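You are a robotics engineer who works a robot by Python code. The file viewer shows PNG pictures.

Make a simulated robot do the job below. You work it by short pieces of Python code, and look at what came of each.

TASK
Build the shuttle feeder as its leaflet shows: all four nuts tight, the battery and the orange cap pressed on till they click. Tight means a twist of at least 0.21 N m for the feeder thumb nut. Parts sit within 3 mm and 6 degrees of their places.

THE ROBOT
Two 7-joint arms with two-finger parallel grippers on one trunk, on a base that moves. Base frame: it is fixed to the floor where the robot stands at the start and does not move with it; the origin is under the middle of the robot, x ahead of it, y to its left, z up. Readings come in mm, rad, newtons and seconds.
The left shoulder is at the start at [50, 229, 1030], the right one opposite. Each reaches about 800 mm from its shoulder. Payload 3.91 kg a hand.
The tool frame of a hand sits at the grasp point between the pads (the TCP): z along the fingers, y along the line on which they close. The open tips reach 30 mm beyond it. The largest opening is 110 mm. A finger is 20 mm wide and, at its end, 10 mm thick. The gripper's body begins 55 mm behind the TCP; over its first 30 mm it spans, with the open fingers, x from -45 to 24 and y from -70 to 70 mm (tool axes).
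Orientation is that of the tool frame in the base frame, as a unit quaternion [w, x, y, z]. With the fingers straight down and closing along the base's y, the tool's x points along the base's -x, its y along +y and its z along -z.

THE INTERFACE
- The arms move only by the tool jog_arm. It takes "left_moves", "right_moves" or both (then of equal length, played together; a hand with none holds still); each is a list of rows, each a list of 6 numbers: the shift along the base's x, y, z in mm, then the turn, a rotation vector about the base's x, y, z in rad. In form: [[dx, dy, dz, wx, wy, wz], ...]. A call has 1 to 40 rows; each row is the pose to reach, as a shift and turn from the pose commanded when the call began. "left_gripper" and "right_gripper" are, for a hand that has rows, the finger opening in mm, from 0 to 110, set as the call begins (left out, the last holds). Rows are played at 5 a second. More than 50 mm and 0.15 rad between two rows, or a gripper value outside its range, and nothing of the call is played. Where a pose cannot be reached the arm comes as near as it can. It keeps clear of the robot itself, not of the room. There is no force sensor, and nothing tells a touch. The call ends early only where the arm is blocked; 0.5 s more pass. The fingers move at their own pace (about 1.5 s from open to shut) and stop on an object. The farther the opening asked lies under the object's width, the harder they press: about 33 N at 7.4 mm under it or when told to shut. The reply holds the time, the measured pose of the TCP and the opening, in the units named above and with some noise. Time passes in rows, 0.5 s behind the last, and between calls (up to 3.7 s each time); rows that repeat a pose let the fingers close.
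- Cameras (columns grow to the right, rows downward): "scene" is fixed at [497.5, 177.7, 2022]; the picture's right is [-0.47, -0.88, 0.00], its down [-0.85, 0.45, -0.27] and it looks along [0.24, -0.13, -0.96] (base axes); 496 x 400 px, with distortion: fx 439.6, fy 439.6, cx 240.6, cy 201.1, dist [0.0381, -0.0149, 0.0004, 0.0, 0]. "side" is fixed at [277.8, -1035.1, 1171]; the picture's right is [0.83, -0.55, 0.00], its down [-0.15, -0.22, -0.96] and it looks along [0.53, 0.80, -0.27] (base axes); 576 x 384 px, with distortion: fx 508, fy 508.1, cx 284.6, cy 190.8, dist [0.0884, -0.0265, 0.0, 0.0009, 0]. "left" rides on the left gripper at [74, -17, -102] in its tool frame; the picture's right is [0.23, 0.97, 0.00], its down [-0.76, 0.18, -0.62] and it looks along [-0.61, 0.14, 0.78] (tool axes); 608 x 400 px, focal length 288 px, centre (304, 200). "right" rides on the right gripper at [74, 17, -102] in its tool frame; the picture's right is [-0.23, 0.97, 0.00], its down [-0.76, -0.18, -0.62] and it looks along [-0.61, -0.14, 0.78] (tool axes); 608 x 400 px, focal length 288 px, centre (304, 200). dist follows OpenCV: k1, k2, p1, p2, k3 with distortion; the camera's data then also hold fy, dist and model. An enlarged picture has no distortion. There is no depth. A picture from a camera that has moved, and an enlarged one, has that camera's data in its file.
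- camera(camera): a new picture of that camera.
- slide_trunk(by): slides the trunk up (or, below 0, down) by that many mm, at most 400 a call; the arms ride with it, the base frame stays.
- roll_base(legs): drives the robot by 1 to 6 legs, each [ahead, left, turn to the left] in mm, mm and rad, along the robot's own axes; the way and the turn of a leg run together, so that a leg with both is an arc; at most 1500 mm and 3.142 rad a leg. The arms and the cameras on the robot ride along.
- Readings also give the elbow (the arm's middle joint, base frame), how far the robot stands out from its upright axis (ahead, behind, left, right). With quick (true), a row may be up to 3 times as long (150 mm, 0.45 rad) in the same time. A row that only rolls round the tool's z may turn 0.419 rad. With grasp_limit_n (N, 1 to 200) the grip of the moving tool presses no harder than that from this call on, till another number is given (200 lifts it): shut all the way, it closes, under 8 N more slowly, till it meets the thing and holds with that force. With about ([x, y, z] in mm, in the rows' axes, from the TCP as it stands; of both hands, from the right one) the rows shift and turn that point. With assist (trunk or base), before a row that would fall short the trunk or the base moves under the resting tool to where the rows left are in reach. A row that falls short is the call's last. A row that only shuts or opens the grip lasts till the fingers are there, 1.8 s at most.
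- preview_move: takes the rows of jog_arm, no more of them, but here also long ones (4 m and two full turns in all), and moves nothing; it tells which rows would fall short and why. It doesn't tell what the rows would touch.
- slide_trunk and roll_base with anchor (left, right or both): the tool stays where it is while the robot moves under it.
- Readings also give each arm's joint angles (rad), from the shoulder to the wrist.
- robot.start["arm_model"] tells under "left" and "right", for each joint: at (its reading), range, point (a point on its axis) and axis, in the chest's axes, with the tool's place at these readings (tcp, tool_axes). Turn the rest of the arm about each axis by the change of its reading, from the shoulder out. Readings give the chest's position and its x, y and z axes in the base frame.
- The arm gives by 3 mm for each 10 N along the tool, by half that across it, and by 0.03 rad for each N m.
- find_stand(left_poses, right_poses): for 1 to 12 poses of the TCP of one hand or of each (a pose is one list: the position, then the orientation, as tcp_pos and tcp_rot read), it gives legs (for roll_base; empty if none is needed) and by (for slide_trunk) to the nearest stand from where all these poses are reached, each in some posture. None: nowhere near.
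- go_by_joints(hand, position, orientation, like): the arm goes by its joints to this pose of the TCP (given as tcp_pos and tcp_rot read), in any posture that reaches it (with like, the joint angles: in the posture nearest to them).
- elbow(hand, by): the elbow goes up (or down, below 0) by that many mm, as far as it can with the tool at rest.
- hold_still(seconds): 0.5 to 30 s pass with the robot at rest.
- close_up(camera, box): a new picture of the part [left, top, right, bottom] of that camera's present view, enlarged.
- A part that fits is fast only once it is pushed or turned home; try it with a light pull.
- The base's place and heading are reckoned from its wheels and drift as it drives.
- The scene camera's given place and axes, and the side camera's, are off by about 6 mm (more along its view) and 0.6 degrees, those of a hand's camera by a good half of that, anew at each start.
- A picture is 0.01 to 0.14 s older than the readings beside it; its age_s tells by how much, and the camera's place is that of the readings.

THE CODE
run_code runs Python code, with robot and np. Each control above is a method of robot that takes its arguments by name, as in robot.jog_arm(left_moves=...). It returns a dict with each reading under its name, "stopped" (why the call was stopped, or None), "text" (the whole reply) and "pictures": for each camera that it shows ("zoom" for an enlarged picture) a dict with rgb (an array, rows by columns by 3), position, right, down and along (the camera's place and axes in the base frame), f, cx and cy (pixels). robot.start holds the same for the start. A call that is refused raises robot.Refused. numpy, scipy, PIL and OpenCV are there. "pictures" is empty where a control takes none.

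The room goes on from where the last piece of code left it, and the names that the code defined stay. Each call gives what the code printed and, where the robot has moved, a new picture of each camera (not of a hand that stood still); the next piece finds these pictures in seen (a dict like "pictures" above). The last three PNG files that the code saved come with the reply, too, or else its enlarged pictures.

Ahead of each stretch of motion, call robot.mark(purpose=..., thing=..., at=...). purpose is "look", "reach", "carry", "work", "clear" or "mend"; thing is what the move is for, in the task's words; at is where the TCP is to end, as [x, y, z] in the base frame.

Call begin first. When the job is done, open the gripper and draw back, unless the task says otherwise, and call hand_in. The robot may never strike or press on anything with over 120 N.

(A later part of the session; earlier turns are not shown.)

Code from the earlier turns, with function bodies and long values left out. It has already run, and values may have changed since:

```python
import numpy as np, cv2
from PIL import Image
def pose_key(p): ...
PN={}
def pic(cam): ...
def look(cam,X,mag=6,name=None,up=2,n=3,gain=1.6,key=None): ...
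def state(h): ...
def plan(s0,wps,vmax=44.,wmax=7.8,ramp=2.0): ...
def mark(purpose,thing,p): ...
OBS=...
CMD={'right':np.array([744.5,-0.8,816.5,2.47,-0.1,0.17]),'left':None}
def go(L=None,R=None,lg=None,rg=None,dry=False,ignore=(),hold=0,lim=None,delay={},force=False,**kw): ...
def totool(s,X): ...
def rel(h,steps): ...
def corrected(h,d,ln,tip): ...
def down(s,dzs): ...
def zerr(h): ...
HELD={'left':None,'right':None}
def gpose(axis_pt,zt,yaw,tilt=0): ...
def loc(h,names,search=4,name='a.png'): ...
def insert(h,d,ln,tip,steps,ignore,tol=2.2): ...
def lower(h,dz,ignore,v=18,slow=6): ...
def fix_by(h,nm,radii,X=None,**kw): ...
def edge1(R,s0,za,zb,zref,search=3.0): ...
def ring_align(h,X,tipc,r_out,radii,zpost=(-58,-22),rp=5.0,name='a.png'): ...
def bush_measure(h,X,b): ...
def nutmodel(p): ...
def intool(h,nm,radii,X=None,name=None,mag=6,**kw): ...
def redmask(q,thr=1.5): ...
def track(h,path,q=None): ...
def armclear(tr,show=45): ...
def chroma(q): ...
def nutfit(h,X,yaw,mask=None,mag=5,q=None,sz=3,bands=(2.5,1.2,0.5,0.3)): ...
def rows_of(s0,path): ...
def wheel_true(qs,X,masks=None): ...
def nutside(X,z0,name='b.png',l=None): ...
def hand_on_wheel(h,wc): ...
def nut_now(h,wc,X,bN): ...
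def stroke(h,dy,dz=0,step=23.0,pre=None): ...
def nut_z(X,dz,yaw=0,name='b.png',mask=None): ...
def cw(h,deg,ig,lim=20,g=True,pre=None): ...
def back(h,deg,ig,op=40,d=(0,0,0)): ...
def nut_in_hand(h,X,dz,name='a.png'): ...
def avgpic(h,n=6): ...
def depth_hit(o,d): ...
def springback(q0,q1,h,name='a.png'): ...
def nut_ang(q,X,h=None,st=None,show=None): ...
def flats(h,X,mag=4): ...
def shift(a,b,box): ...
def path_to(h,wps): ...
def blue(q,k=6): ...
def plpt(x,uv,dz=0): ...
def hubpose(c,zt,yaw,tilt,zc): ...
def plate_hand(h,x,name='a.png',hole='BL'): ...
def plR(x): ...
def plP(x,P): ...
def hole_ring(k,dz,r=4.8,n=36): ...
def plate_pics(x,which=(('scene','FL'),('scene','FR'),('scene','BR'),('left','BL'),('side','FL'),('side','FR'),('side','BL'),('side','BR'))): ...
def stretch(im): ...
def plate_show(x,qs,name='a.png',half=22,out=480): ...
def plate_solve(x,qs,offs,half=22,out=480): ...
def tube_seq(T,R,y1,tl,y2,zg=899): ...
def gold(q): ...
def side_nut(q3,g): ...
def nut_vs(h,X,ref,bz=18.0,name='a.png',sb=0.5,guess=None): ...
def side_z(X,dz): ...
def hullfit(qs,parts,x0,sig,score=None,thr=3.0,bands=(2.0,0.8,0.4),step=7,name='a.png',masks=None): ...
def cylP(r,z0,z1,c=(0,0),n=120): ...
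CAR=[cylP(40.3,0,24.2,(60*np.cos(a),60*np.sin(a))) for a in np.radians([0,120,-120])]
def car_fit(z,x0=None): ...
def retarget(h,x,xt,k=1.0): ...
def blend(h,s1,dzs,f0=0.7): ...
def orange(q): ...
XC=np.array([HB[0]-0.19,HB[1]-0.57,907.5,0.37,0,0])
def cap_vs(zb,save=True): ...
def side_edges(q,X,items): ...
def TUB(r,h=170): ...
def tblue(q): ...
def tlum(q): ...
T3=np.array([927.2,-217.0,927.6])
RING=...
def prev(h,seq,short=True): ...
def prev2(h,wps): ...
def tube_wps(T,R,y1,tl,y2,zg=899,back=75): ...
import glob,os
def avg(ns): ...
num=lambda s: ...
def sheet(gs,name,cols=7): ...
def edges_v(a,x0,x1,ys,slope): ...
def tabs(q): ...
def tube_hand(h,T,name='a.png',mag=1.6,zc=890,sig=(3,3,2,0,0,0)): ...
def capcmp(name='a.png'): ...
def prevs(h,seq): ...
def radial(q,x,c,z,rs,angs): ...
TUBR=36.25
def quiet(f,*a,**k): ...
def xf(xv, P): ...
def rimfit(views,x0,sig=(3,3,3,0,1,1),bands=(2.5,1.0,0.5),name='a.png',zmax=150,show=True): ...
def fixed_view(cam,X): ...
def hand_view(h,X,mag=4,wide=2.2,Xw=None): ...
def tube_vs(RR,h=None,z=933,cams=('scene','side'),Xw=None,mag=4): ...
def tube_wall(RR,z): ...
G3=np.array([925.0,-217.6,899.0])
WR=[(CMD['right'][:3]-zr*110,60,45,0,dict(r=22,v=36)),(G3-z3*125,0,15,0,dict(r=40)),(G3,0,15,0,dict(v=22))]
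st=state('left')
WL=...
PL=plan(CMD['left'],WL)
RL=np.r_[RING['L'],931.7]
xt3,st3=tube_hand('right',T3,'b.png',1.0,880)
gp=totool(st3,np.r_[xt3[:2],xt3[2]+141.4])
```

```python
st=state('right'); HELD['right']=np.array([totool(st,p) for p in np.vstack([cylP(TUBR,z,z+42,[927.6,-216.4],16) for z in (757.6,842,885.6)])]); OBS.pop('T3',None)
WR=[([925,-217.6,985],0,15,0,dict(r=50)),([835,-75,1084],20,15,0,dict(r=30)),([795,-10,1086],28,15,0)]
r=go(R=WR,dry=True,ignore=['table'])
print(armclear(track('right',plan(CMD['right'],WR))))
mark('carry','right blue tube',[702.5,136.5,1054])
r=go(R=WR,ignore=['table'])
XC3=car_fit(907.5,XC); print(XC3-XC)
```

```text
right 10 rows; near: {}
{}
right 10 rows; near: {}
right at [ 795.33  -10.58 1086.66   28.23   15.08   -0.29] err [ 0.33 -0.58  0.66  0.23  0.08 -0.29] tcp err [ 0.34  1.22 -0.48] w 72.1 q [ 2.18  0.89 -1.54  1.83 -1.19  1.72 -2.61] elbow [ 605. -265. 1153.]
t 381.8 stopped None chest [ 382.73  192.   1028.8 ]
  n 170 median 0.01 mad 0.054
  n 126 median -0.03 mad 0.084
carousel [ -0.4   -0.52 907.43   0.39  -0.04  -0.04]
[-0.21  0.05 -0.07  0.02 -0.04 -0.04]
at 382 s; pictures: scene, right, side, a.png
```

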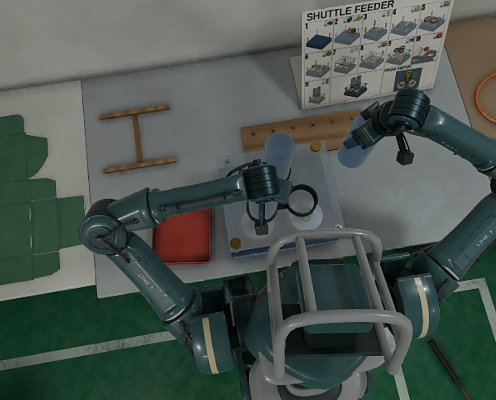

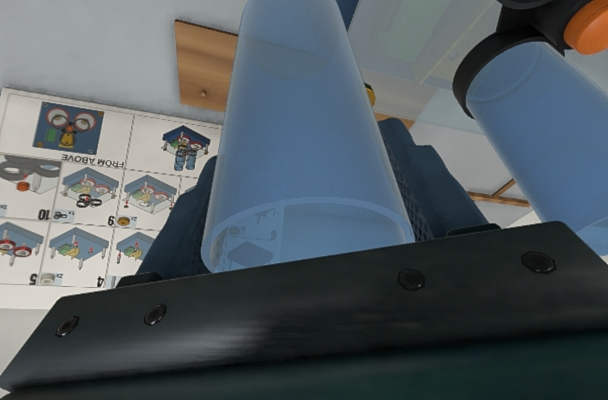

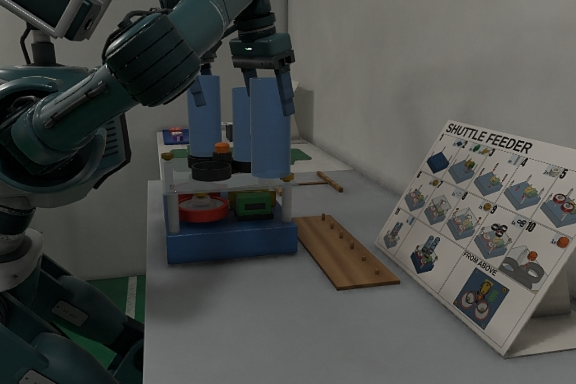

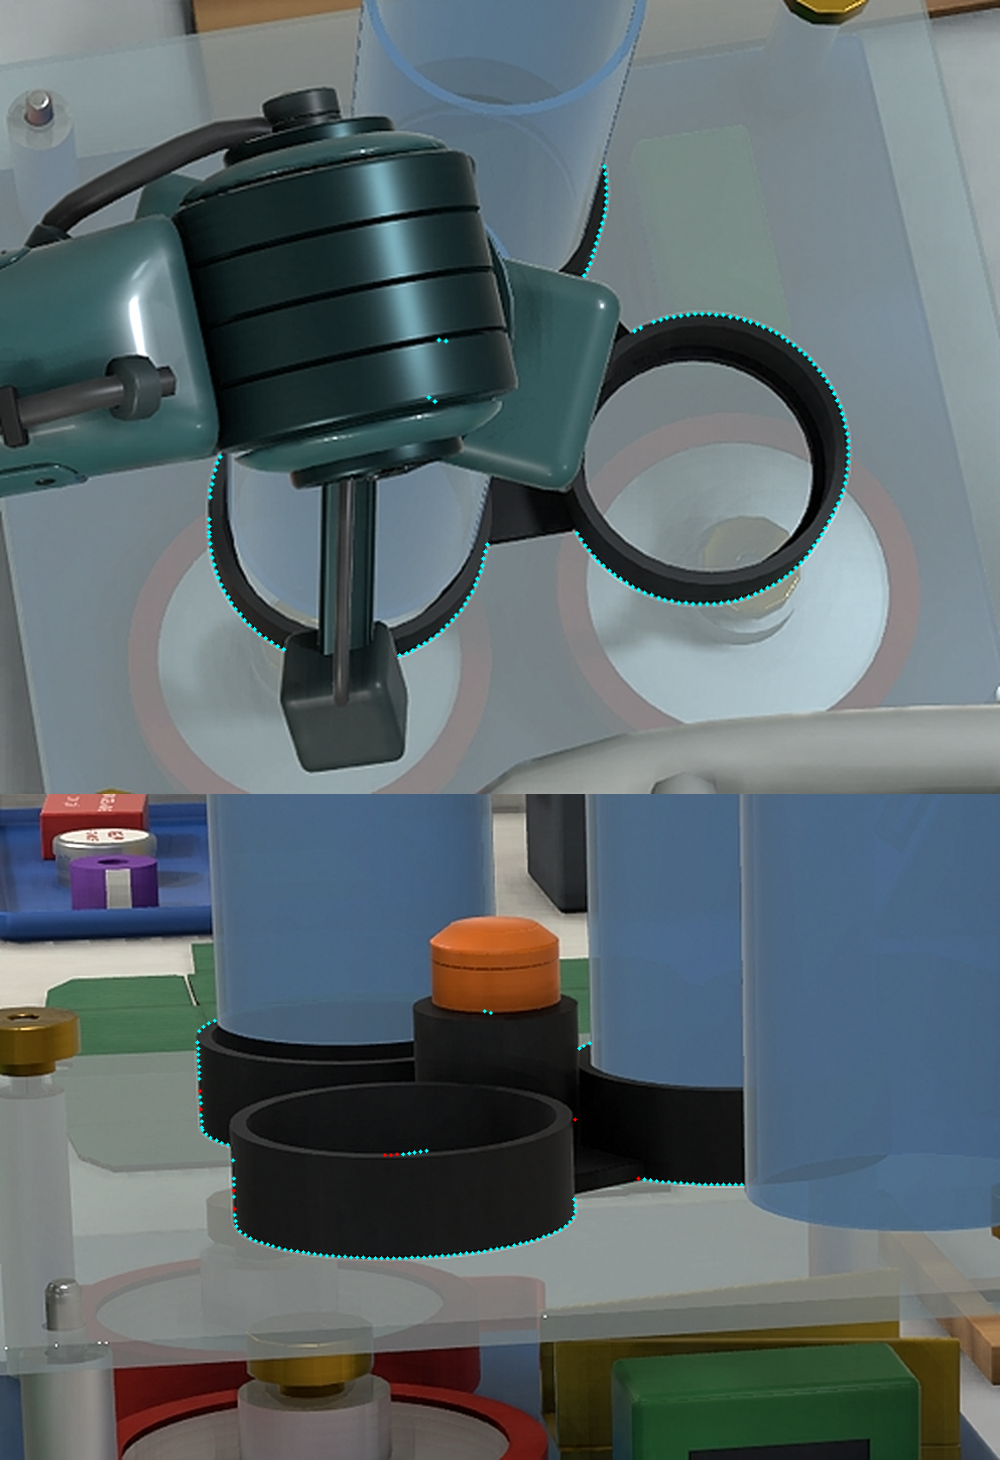

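```python
Vs=fixed_view('scene',RL+[0,0,0]); Vd=fixed_view('side',RL+[0,0,25]); Vl=hand_view('left',RL+[0,0,5],2.5,1.5,Xw=RL+[10,-35,0])
x0=[*(RL[:2]+[0.5,-0.5]),935.5,0,0,0]
for nm,vs in (('scene+side',[Vs,Vd]),('left+side',[Vl,Vd]),('all',[Vs,Vd,Vl])):
    x=rimfit(vs,x0,show=nm=='all'); print(nm,x-np.r_[RL,0,0,0])
os.remove('c.png')
```

```text
scene ring seen off by [-0.57  0.12  0.84]
side ring seen off by [-0.44  0.02 -0.09]
  n 116 median 0.03 mad 0.065
left carousel seen off by [-0.02 -0.76 -0.96 -0.02  0.45  0.64]
scene+side [ 1.33 -1.33  3.84  0.   -0.32 -0.3 ]
left+side [ 1.27 -1.    3.51  0.   -0.3  -0.79]
  view 0 rim n 31 med -0.04 mad 0.15 | wall n 14 med -0.06
  view 1 rim n 48 med 0.02 mad 0.07 | wall n 140 med 0.04
  view 2 rim n 29 med -0.17 mad 0.17 | wall n 255 med -0.09
all [ 1.27 -1.11  3.49  0.   -0.29 -0.86]
at 382 s; pictures: b.png, a.png
```

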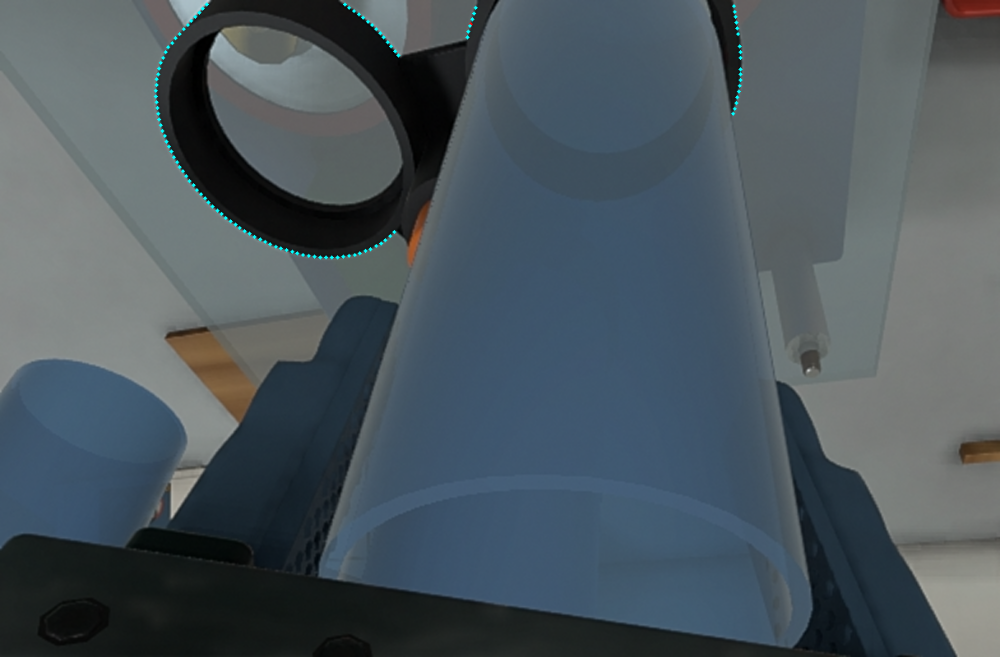

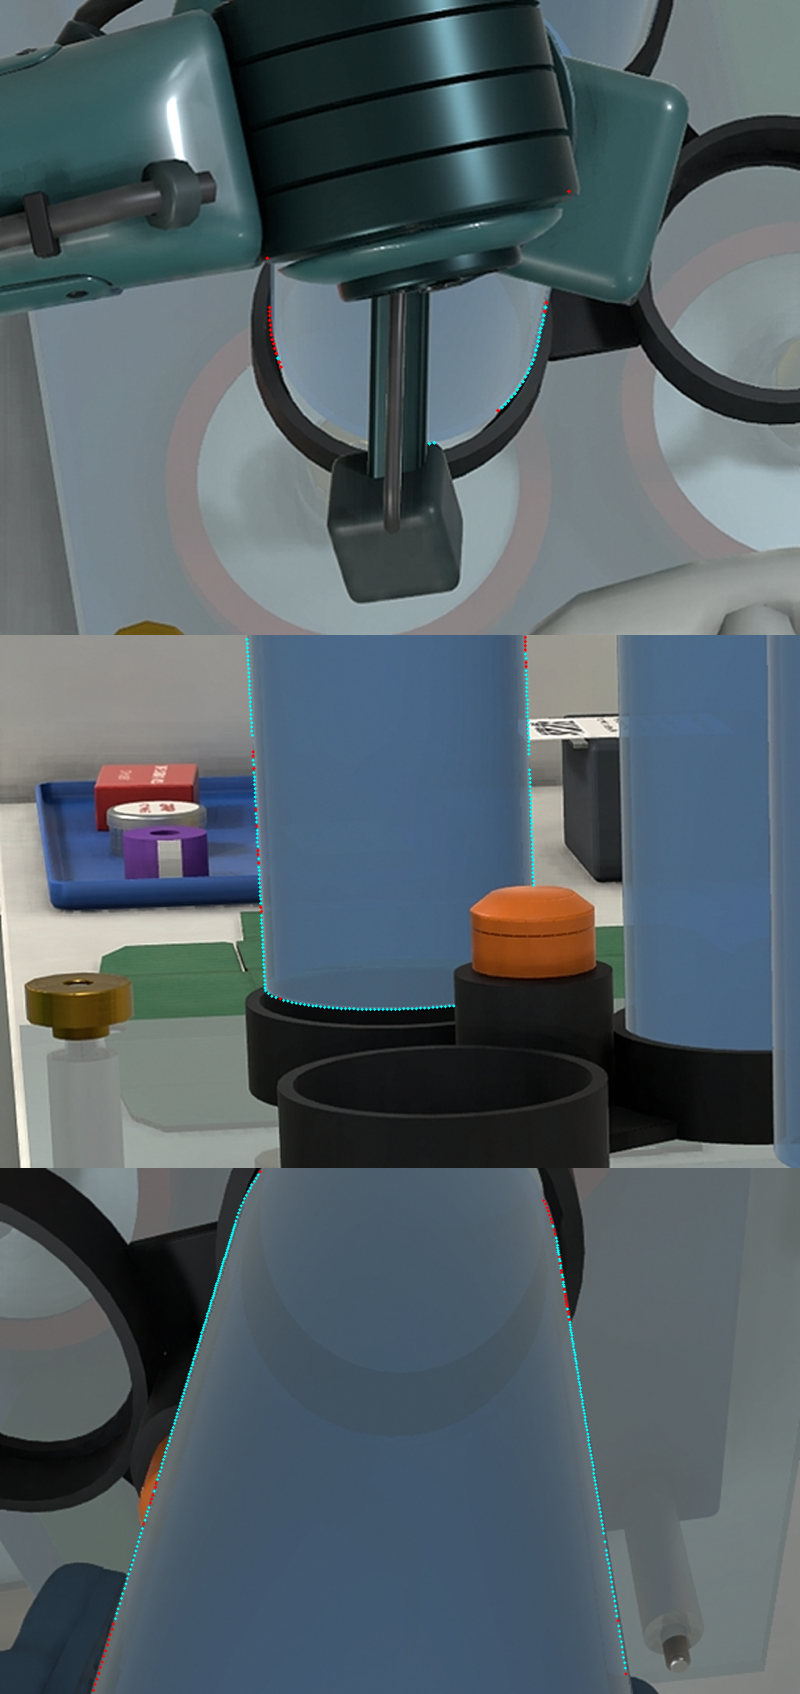

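```python
IGT=['hub','CH','CR1','CR2','CR3','cap','pin','plate']
r=go(L=rel('left',[(-0.8,0.8,-1.3),(-1.15,1.15,-2.5)]),ignore=IGT)
def vsL(z):
    Vs=fixed_view('scene',RL+[0,0,0]); Vd=fixed_view('side',RL+[0,0,25]); Vl=hand_view('left',RL+[0,0,5],2.5,1.5,Xw=RL+[10,-35,0])
    for nm,vs in (('scene+side',[Vs,Vd]),('left+side',[Vl,Vd]),('all',[Vs,Vd,Vl])):
        x=rimfit(vs,[*RL[:2],z,0,0,0],show=nm=='all'); print(nm,x-np.r_[RL,0,0,0])
    os.remove('c.png'); os.remove('b.png')
vsL(932.9); print(zerr('left'))
```

```text
left 2 rows; near: {}
left at [ 703.37  241.81 1075.26  -25.12   15.15   -0.09] err [ 1.62 -0.14  0.76 -0.12  0.15 -0.09] tcp err [ 2.19 -1.91  0.69] w 72.4 q [ 2.27  0.53 -1.48  2.01  2.08 -1.57  1.1 ] elbow [ 642.  560. 1211.]
t 382.3 stopped None chest [ 382.63  191.97 1028.8 ]
scene ring seen off by [-0.59  0.13  0.91]
side ring seen off by [-0.44  0.02 -0.09]
  n 118 median 0.01 mad 0.07
left carousel seen off by [ 0.31 -0.2   0.53 -0.07  0.42  0.78]
scene+side [ 0.27  0.41  2.13  0.   -0.3  -0.46]
left+side [ 0.08  0.89  1.84  0.   -0.15 -0.77]
  view 0 rim n 37 med -0.12 mad 0.12 | wall n 17 med -0.22
  view 1 rim n 49 med 0.02 mad 0.06 | wall n 140 med 0.0
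  view 2 rim n 36 med -0.07 mad 0.07 | wall n 235 med -0.06
all [-0.09  0.87  1.83  0.   -0.02 -0.76]
0.7243901539936815
at 382 s; pictures: scene, side, a.png
```

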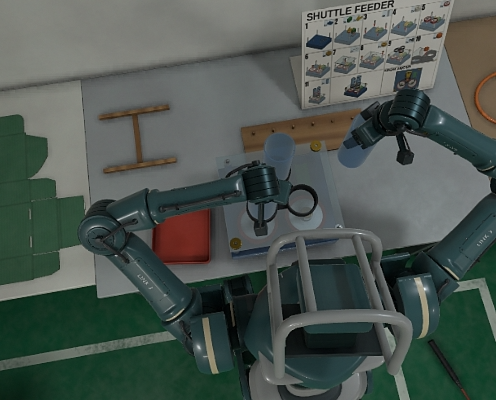

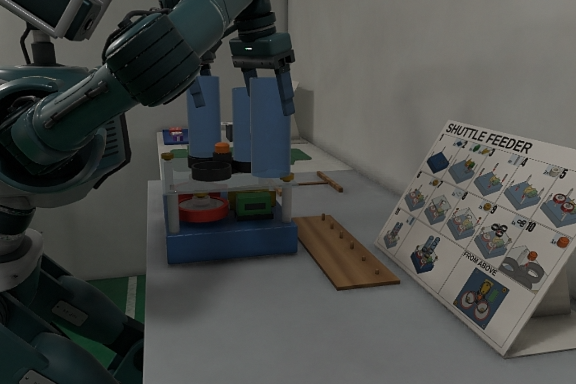

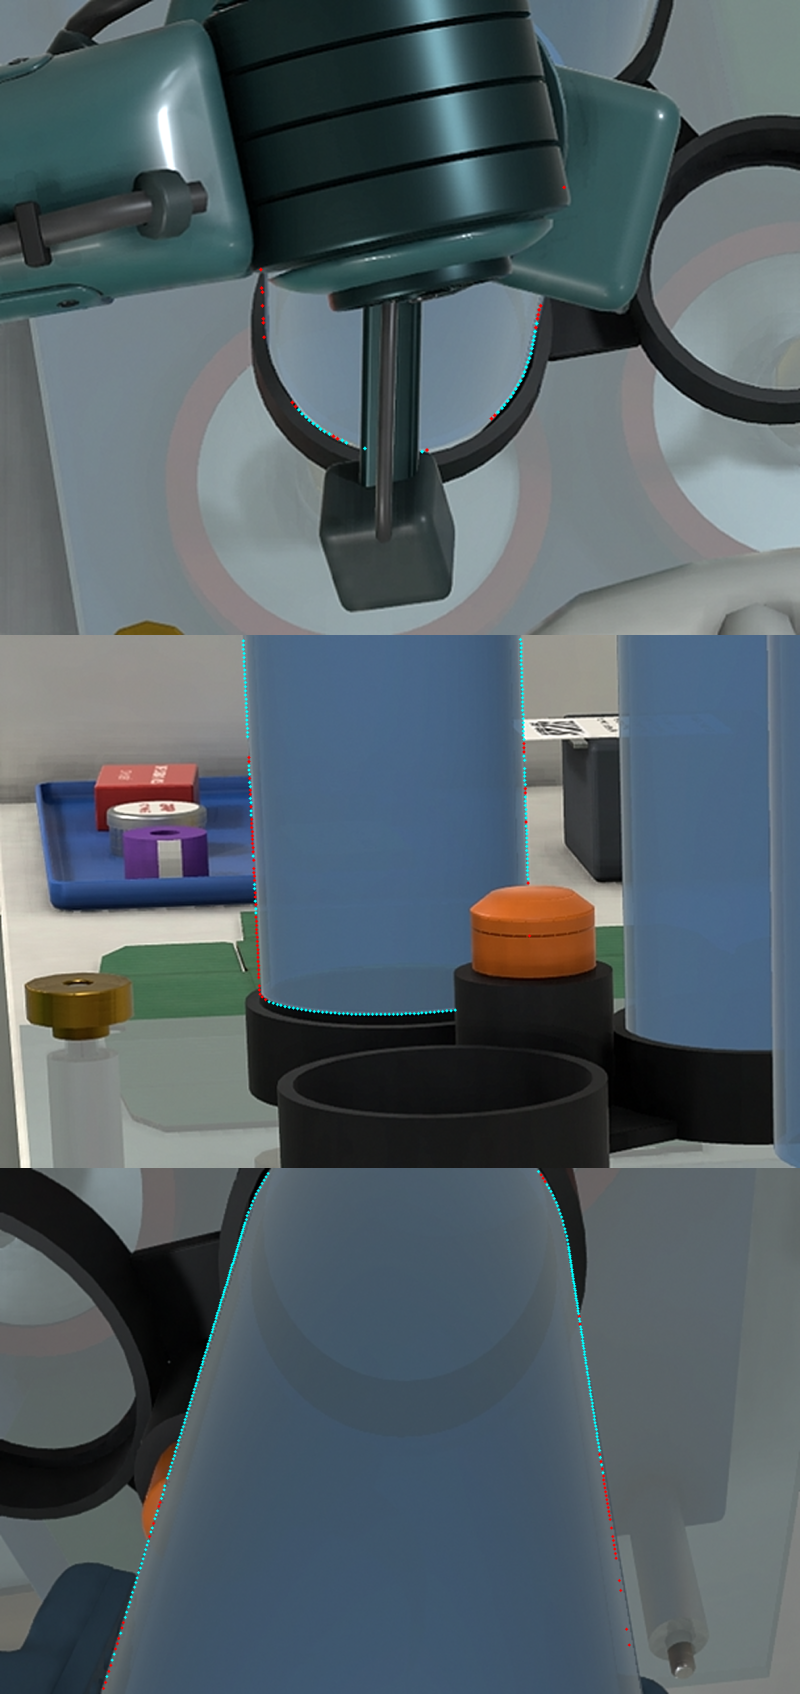

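```python
def hand_view2(h,X,mag,Xw,wide=1.5):
    PN.pop(pose_key(pic(h)),None)
    qw=look(h,Xw,wide,None,2,4,1.3); qn=look(h,X,mag,None,2,5,1.3)
    xv=hullfit([qw,qn],CAR,XC,[3,3,3,0.5,0.12,0.12],thr=8,bands=(3,1,0.5),name='b.png',step=5); print(h,'carousel seen off by',xv-XC)
    return qn,xv
Vl=hand_view2('left',RL+[0,0,2],3.5,RL+[10,-35,0]); Vd=fixed_view('side',RL+[0,0,25]); Vs=fixed_view('scene',RL)
for nm,vs in (('scene+side',[Vs,Vd]),('left+side',[Vl,Vd])):
    x=rimfit(vs,[*RL[:2],933.7,0,0,0],zmax=60); print(nm,x-np.r_[RL,0,0,0])
Image.fromarray(cv2.resize(np.clip(Vs[0]['rgb'][300:680,260:740]*1.3,0,255).astype(np.uint8),None,fx=2.4,fy=2.4,interpolation=cv2.INTER_CUBIC)).save('c.png')
```

```text
n 170 median 0.06 mad 0.095
  n 107 median -0.01 mad 0.068
left carousel seen off by [0.03 0.07 0.31 0.09 0.81 0.47]
side ring seen off by [-0.44  0.02 -0.1 ]
scene ring seen off by [-0.59  0.13  0.89]
  view 0 rim n 39 med 0.01 mad 0.06 | wall n 23 med 0.11
  view 1 rim n 49 med -0.01 mad 0.04 | wall n 81 med 0.07
scene+side [ 0.24  0.42  2.12  0.   -0.24 -0.48]
  view 0 rim n 51 med -0.04 mad 0.07 | wall n 110 med -0.02
  view 1 rim n 49 med -0.0 mad 0.04 | wall n 81 med 0.13
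left+side [ 0.11  0.65  2.15  0.   -0.14 -0.29]
at 382 s; pictures: b.png, a.png, c.png
```

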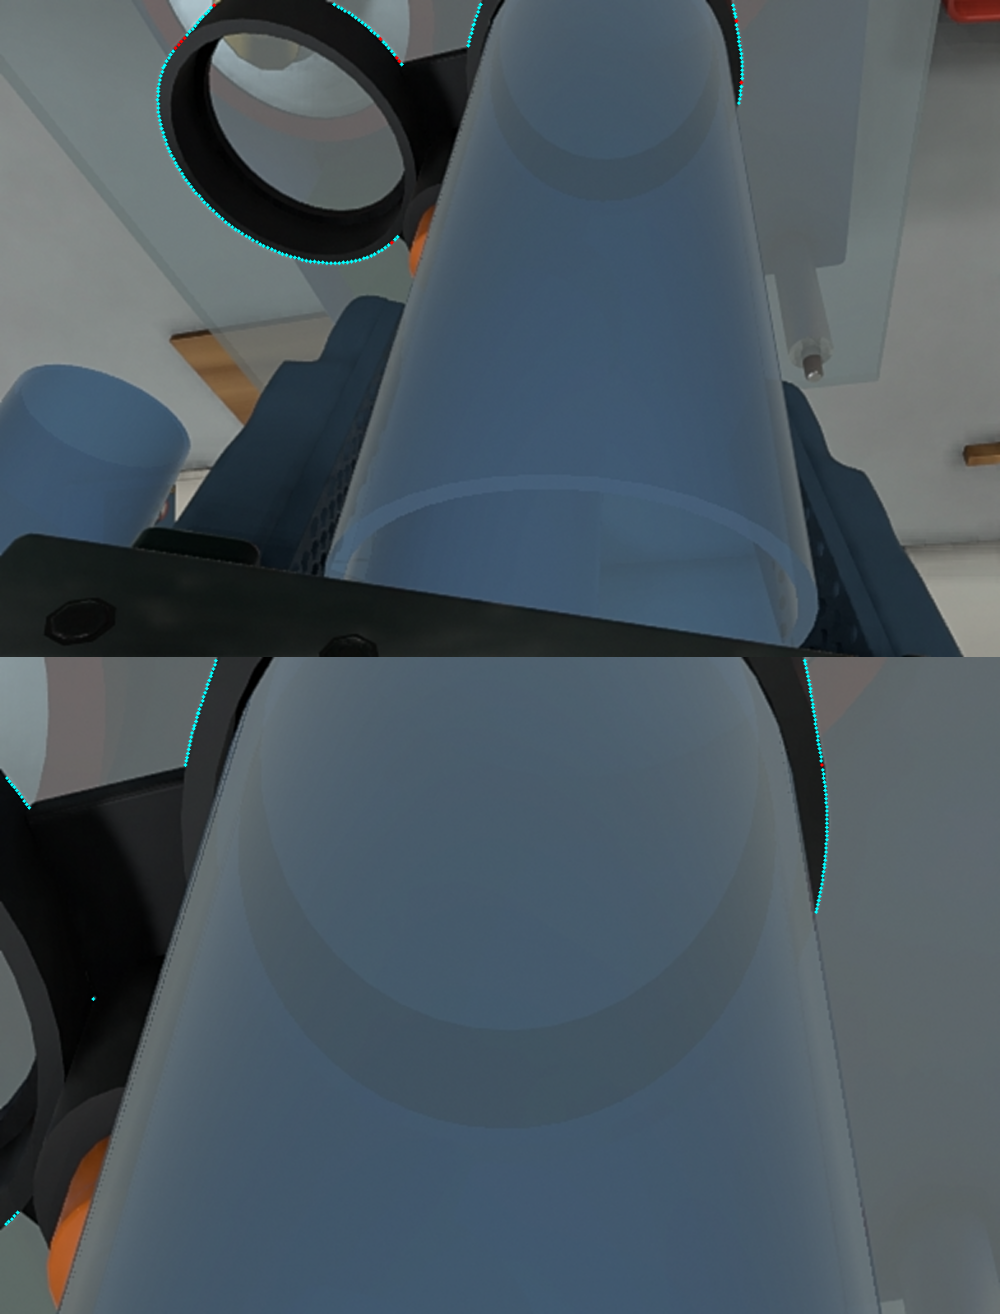

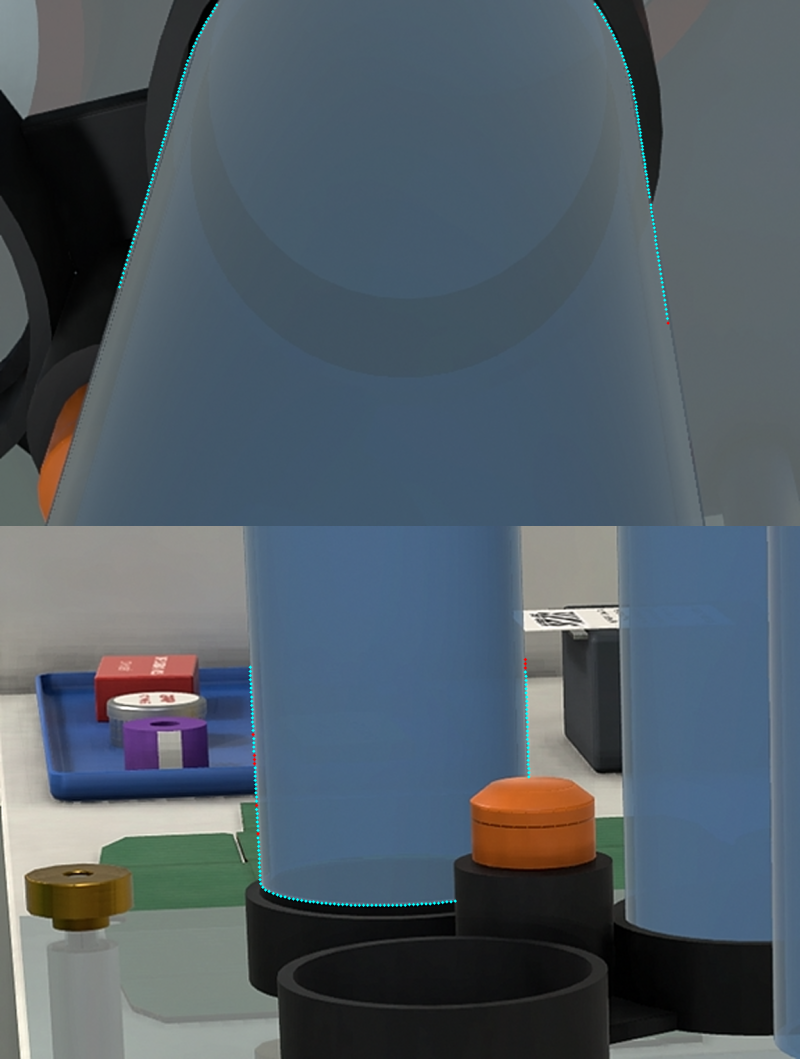

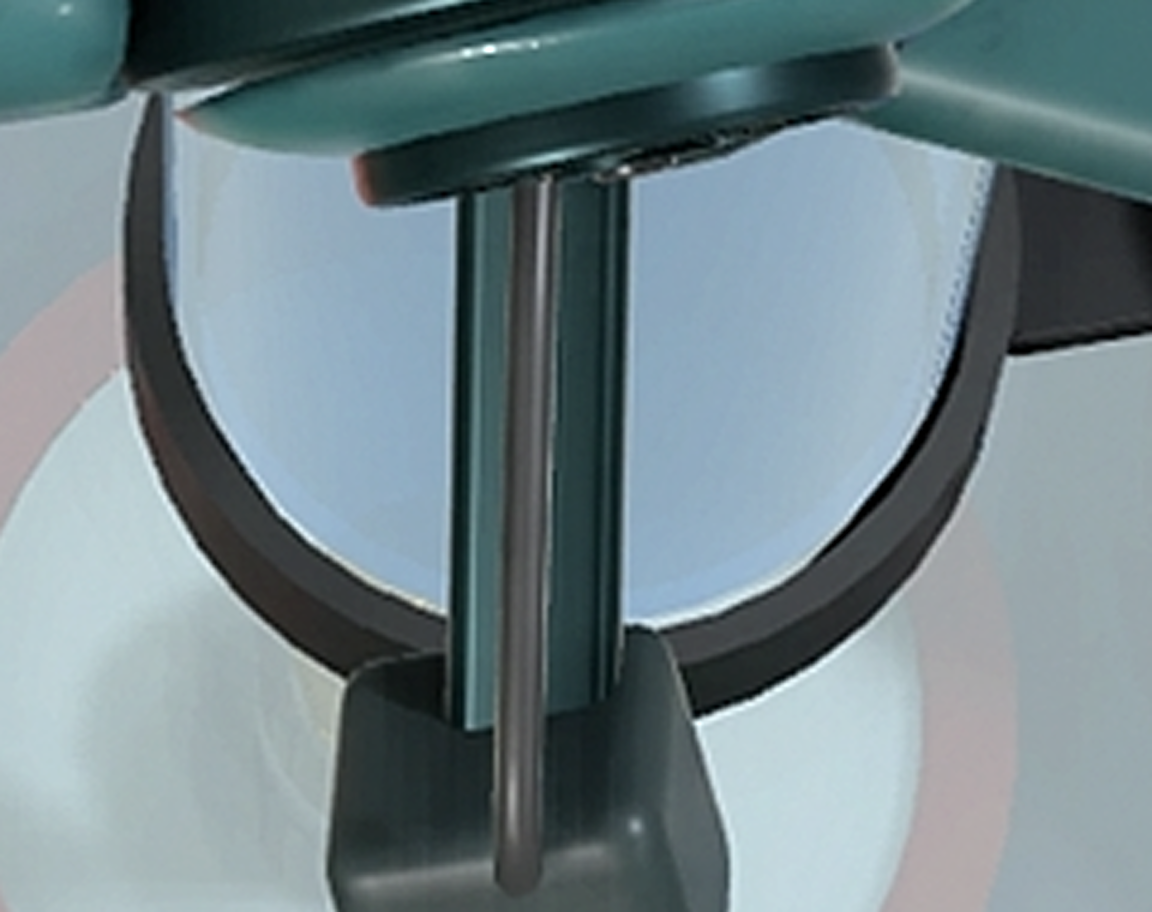

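```python
r=go(L=rel('left',[(-0.1,-0.45,-0.7),(-0.1,-0.45,-1.3)]),ignore=IGT)
def vsL(z):
    Vl=hand_view2('left',RL+[0,0,2],3.5,RL+[10,-35,0]); Vd=fixed_view('side',RL+[0,0,25]); Vs=fixed_view('scene',RL)
    for nm,vs in (('scene+side',[Vs,Vd]),('left+side',[Vl,Vd])):
        x=rimfit(vs,[*RL[:2],z,0,0,0],zmax=60,bands=(1.5,0.8,0.5)); print(nm,x-np.r_[RL,0,0,0])
    os.remove('b.png')
    Image.fromarray(cv2.resize(np.clip(Vs[0]['rgb'][300:680,260:740]*1.3,0,255).astype(np.uint8),None,fx=2,fy=2,interpolation=cv2.INTER_CUBIC)).save('c.png')
vsL(932.6); print(zerr('left'))
```

```text
left 2 rows; near: {}
left at [ 701.9   242.44 1072.49  -25.12   15.18   -0.1 ] err [ 0.25  0.94 -0.71 -0.12  0.18 -0.1 ] tcp err [-0.22  0.02  1.09] w 72.4 q [ 2.27  0.53 -1.48  2.01  2.07 -1.56  1.11] elbow [ 644.  559. 1214.]
t 382.9 stopped None chest [ 382.63  191.97 1028.8 ]
  n 179 median 0.06 mad 0.094
  n 116 median -0.03 mad 0.066
left carousel seen off by [-0.47  0.57 -0.75  0.08  0.55  0.48]
side ring seen off by [-0.44  0.02 -0.09]
scene ring seen off by [-0.58  0.12  0.9 ]
  view 0 rim n 69 med 0.01 mad 0.06 | wall n 21 med 0.12
  view 1 rim n 49 med -0.01 mad 0.05 | wall n 79 med 0.08
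scene+side [-0.6   0.5   0.61  0.   -0.16 -0.46]
  view 0 rim n 50 med -0.04 mad 0.07 | wall n 109 med 0.0
  view 1 rim n 49 med -0.01 mad 0.04 | wall n 80 med 0.09
left+side [-0.67  0.71  0.62  0.   -0.09 -0.36]
0.19254193279857645
at 383 s; pictures: scene, side, a.png, c.png
```

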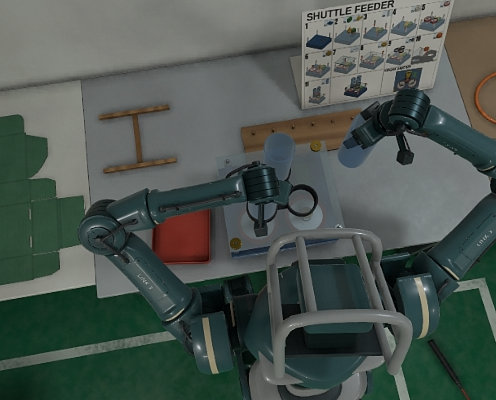

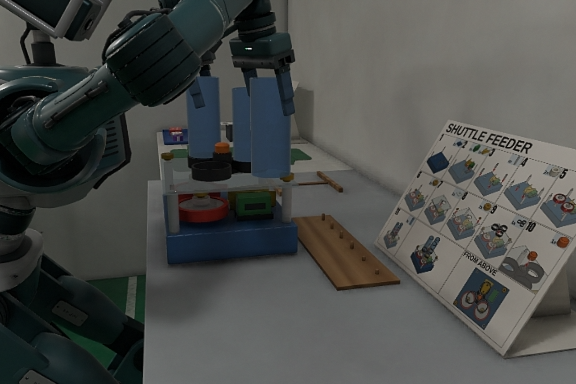

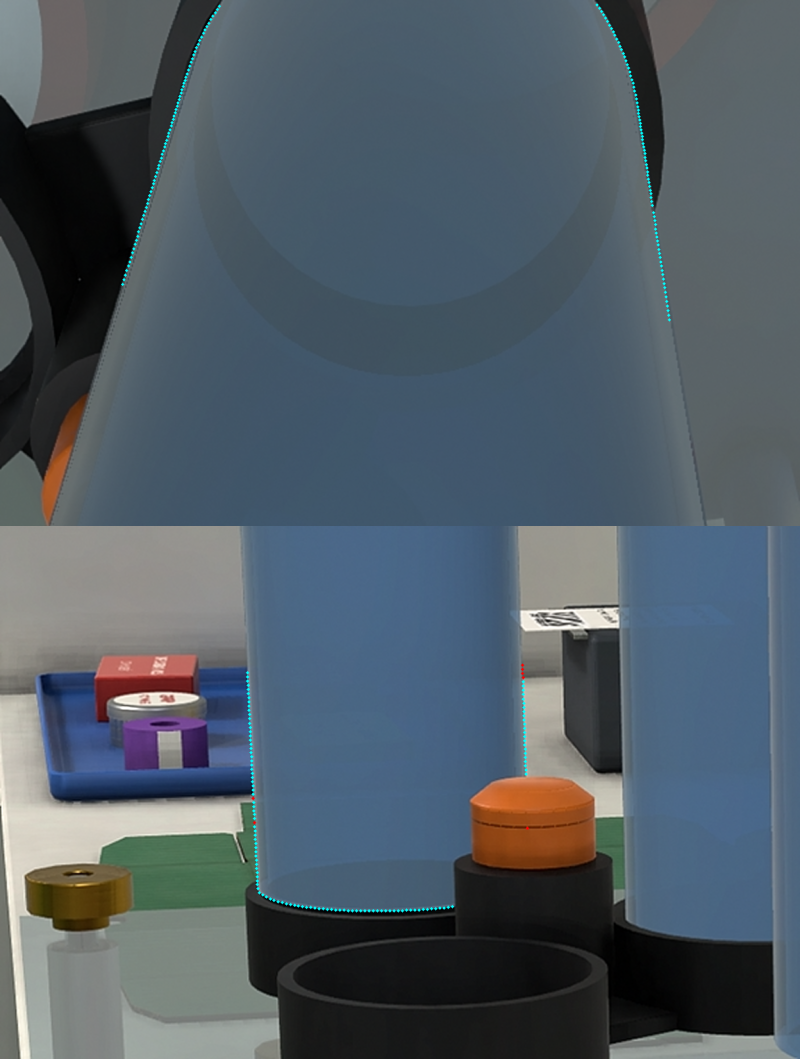

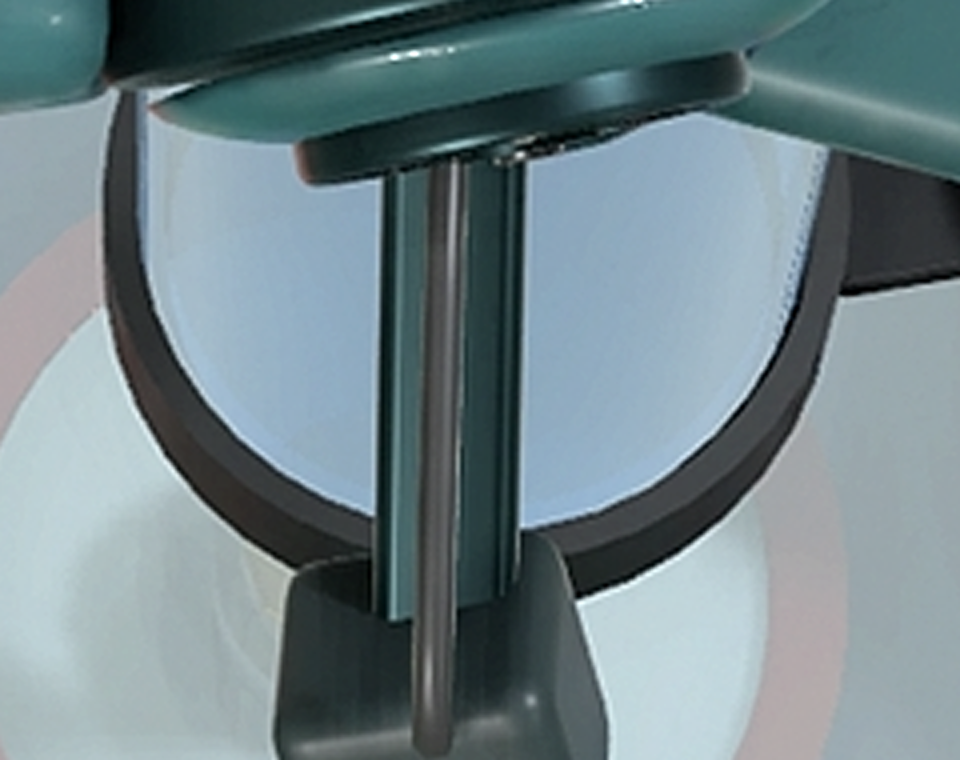

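```python
r=go(L=rel('left',[(0.4,-0.4,-0.2),(0.65,-0.62,-0.7),(0.85,-0.85,-1.3),(0.95,-0.95,-2.1),(0.85,-0.85,-3.8)]),ignore=IGT)
print(zerr('left'))
q=look('side',RL+[0,0,10],6,'a.png',2,5,2.0); q=look('scene',RL,6,None,2,5,1.8)
Image.fromarray(cv2.resize(np.clip(q['rgb'][300:680,260:740]*1.3,0,255).astype(np.uint8),None,fx=2,fy=2,interpolation=cv2.INTER_CUBIC)).save('c.png')
q=look('left',RL+[0,0,2],3.5,'b.png',2,4,1.5)
```

```text
left 5 rows; near: {}
left at [ 702.72  240.76 1072.5   -25.1    15.16   -0.32] err [ 0.22  0.11  3.1  -0.1   0.16 -0.32] tcp err [ 1.47 -0.07  2.99] w 72.4 q [ 2.27  0.52 -1.49  2.01  2.07 -1.56  1.11] elbow [ 645.  558. 1209.]
t 384.2 stopped None chest [ 382.51  191.72 1029.1 ]
3.046954869824731
at 384 s; pictures: scene, side, a.png, c.png, b.png
```

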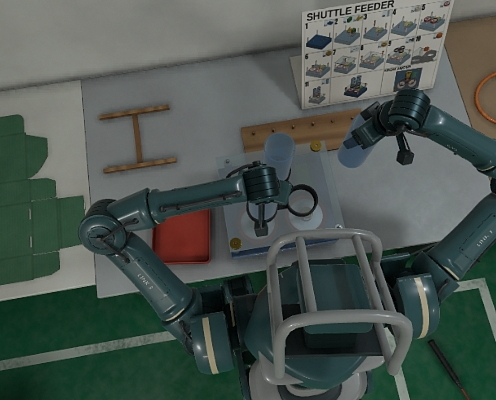

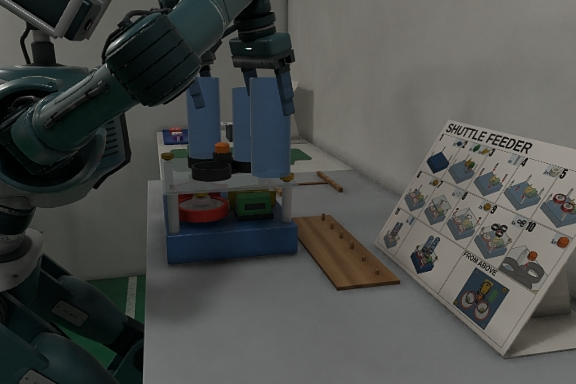

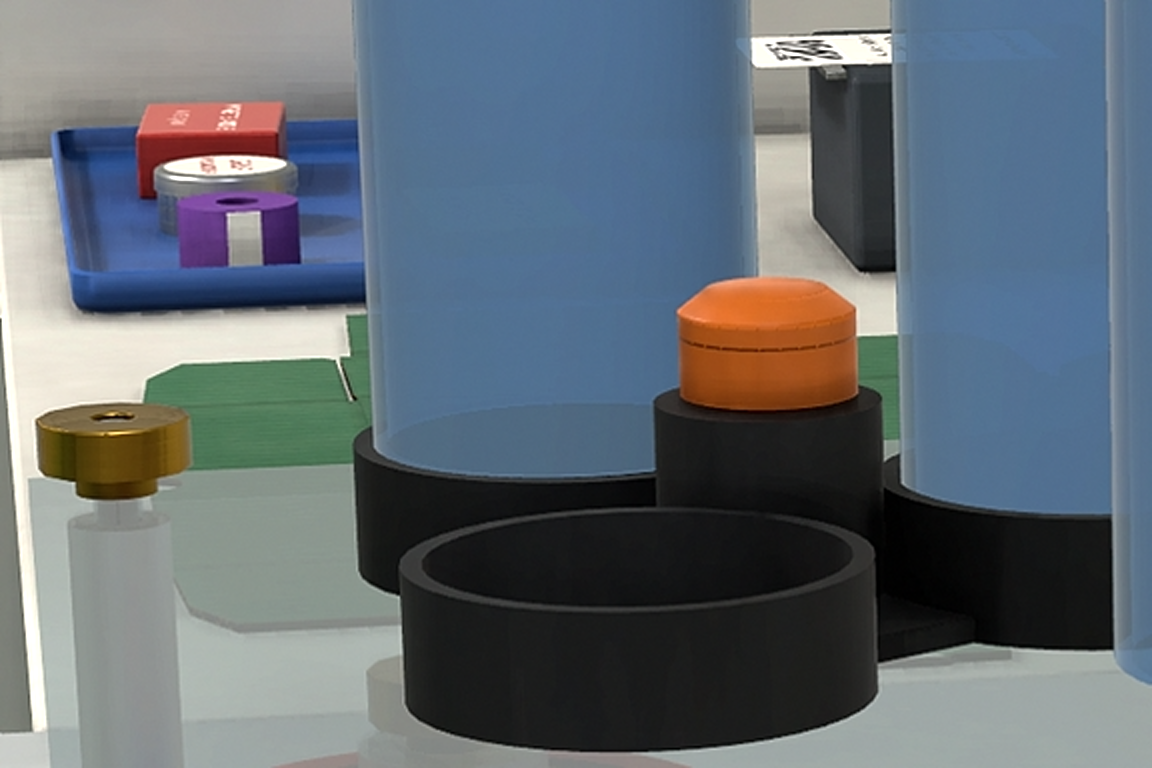

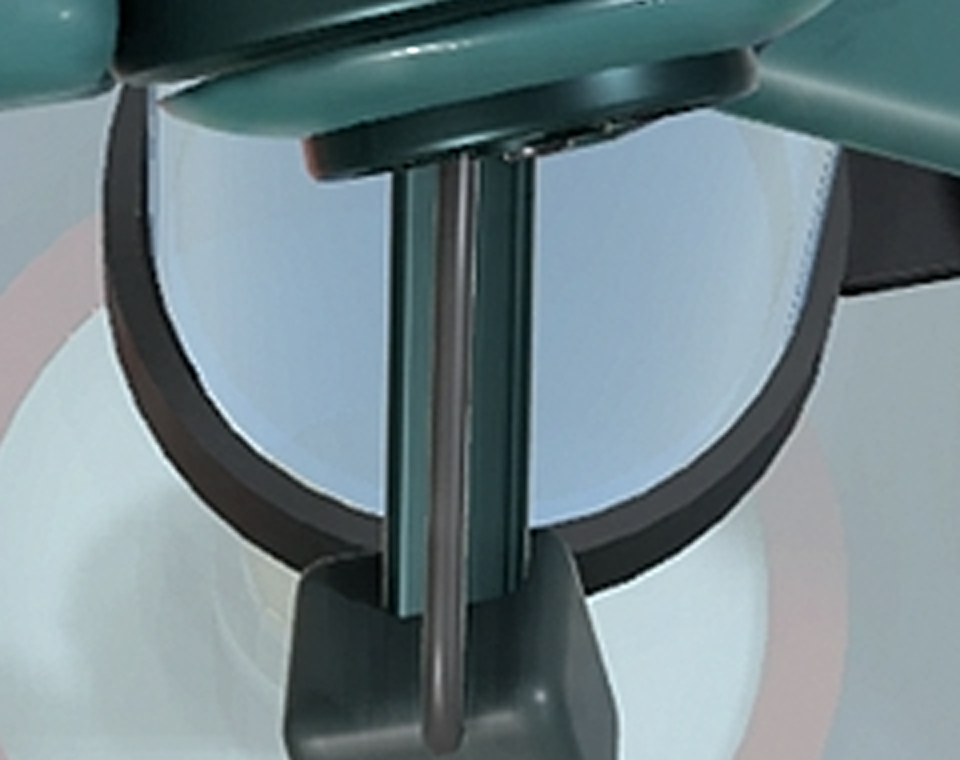

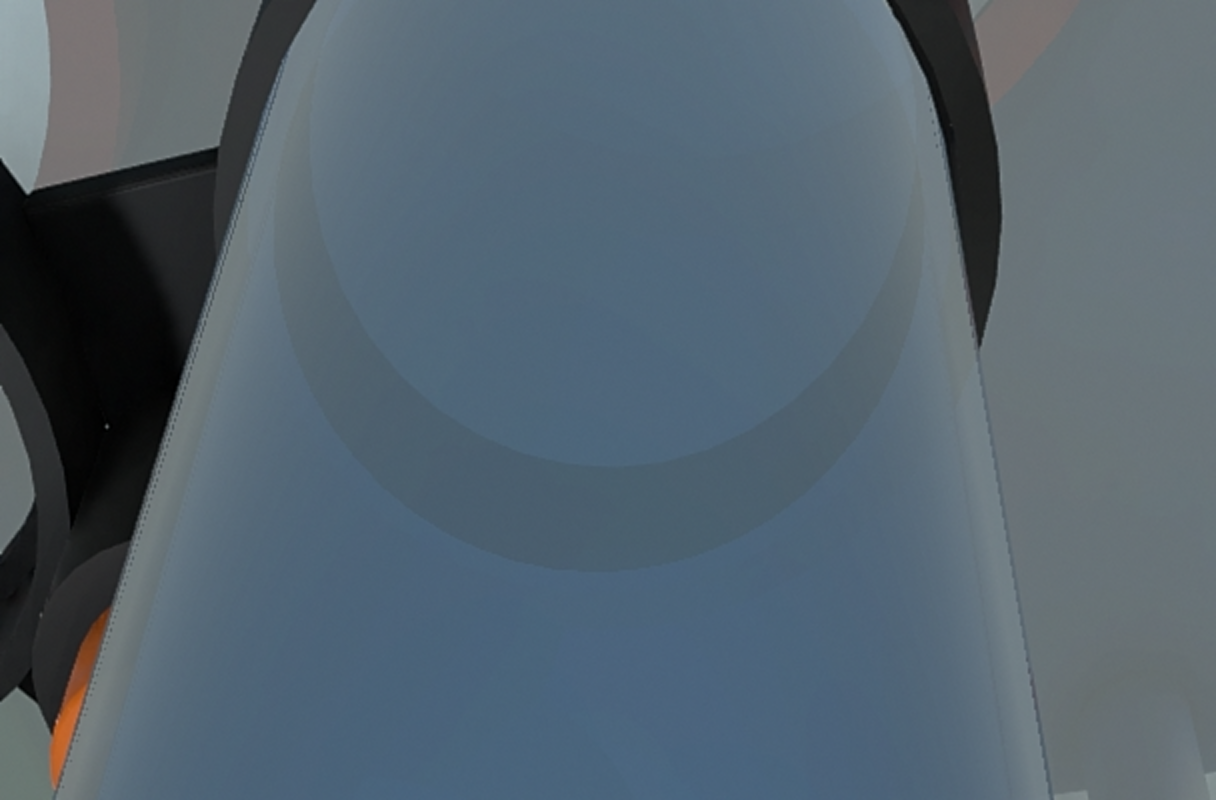

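```python
vsL(931.6)
```

```text
n 181 median 0.07 mad 0.09
  n 113 median -0.03 mad 0.076
left carousel seen off by [-0.19 -0.49  0.26  0.03  0.68  0.25]
side ring seen off by [-0.44  0.02 -0.09]
scene ring seen off by [-0.56  0.11  0.79]
  view 0 rim n 58 med 0.0 mad 0.05 | wall n 22 med 0.1
  view 1 rim n 49 med -0.01 mad 0.05 | wall n 78 med 0.08
scene+side [-0.41 -0.66 -0.38  0.   -0.14 -0.46]
  view 0 rim n 50 med -0.02 mad 0.07 | wall n 109 med -0.02
  view 1 rim n 49 med 0.03 mad 0.04 | wall n 79 med 0.08
left+side [-0.44 -0.48 -0.35  0.   -0.14 -0.32]
at 384 s; pictures: a.png, c.png
```

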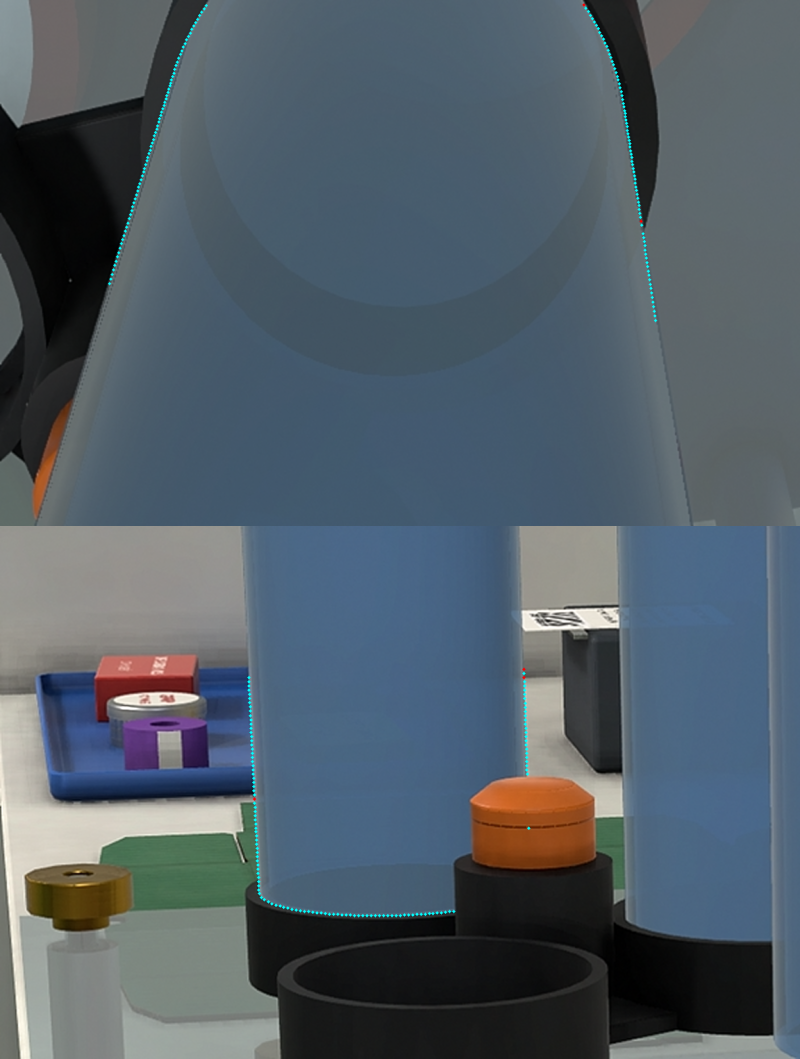

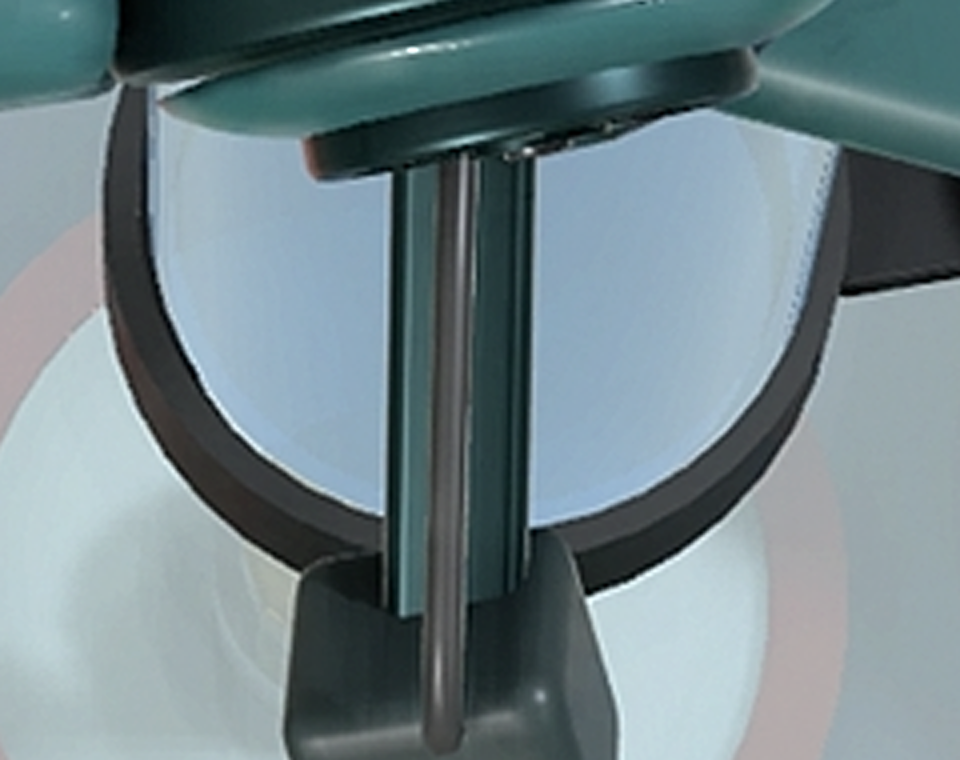

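```python
r=go(L=rel('left',[(0.3,0.3,1.6),(0.6,0.7,2.4),(0.85,1.0,2.2),(0.85,1.0,1.2),(0.7,0.8,-0.3)]),ignore=IGT)
print(zerr('left'))
q=look('side',RL+[0,0,10],6,'a.png',2,5,2.0); q=look('left',RL+[0,0,2],3.5,'b.png',2,4,1.5)
```

```text
left 5 rows; near: {}
left at [ 704.41  241.96 1070.11  -25.03   15.13   -0.12] err [ 1.21  0.51  1.01 -0.03  0.13 -0.12] tcp err [ 0.29 -0.71  1.39] w 72.4 q [ 2.26  0.53 -1.49  2.02  2.06 -1.56  1.11] elbow [ 645.  559. 1209.]
t 385.5 stopped None chest [ 382.63  191.65 1028.9 ]
1.2014062001198909
at 386 s; pictures: scene, left, side, a.png, b.png
```

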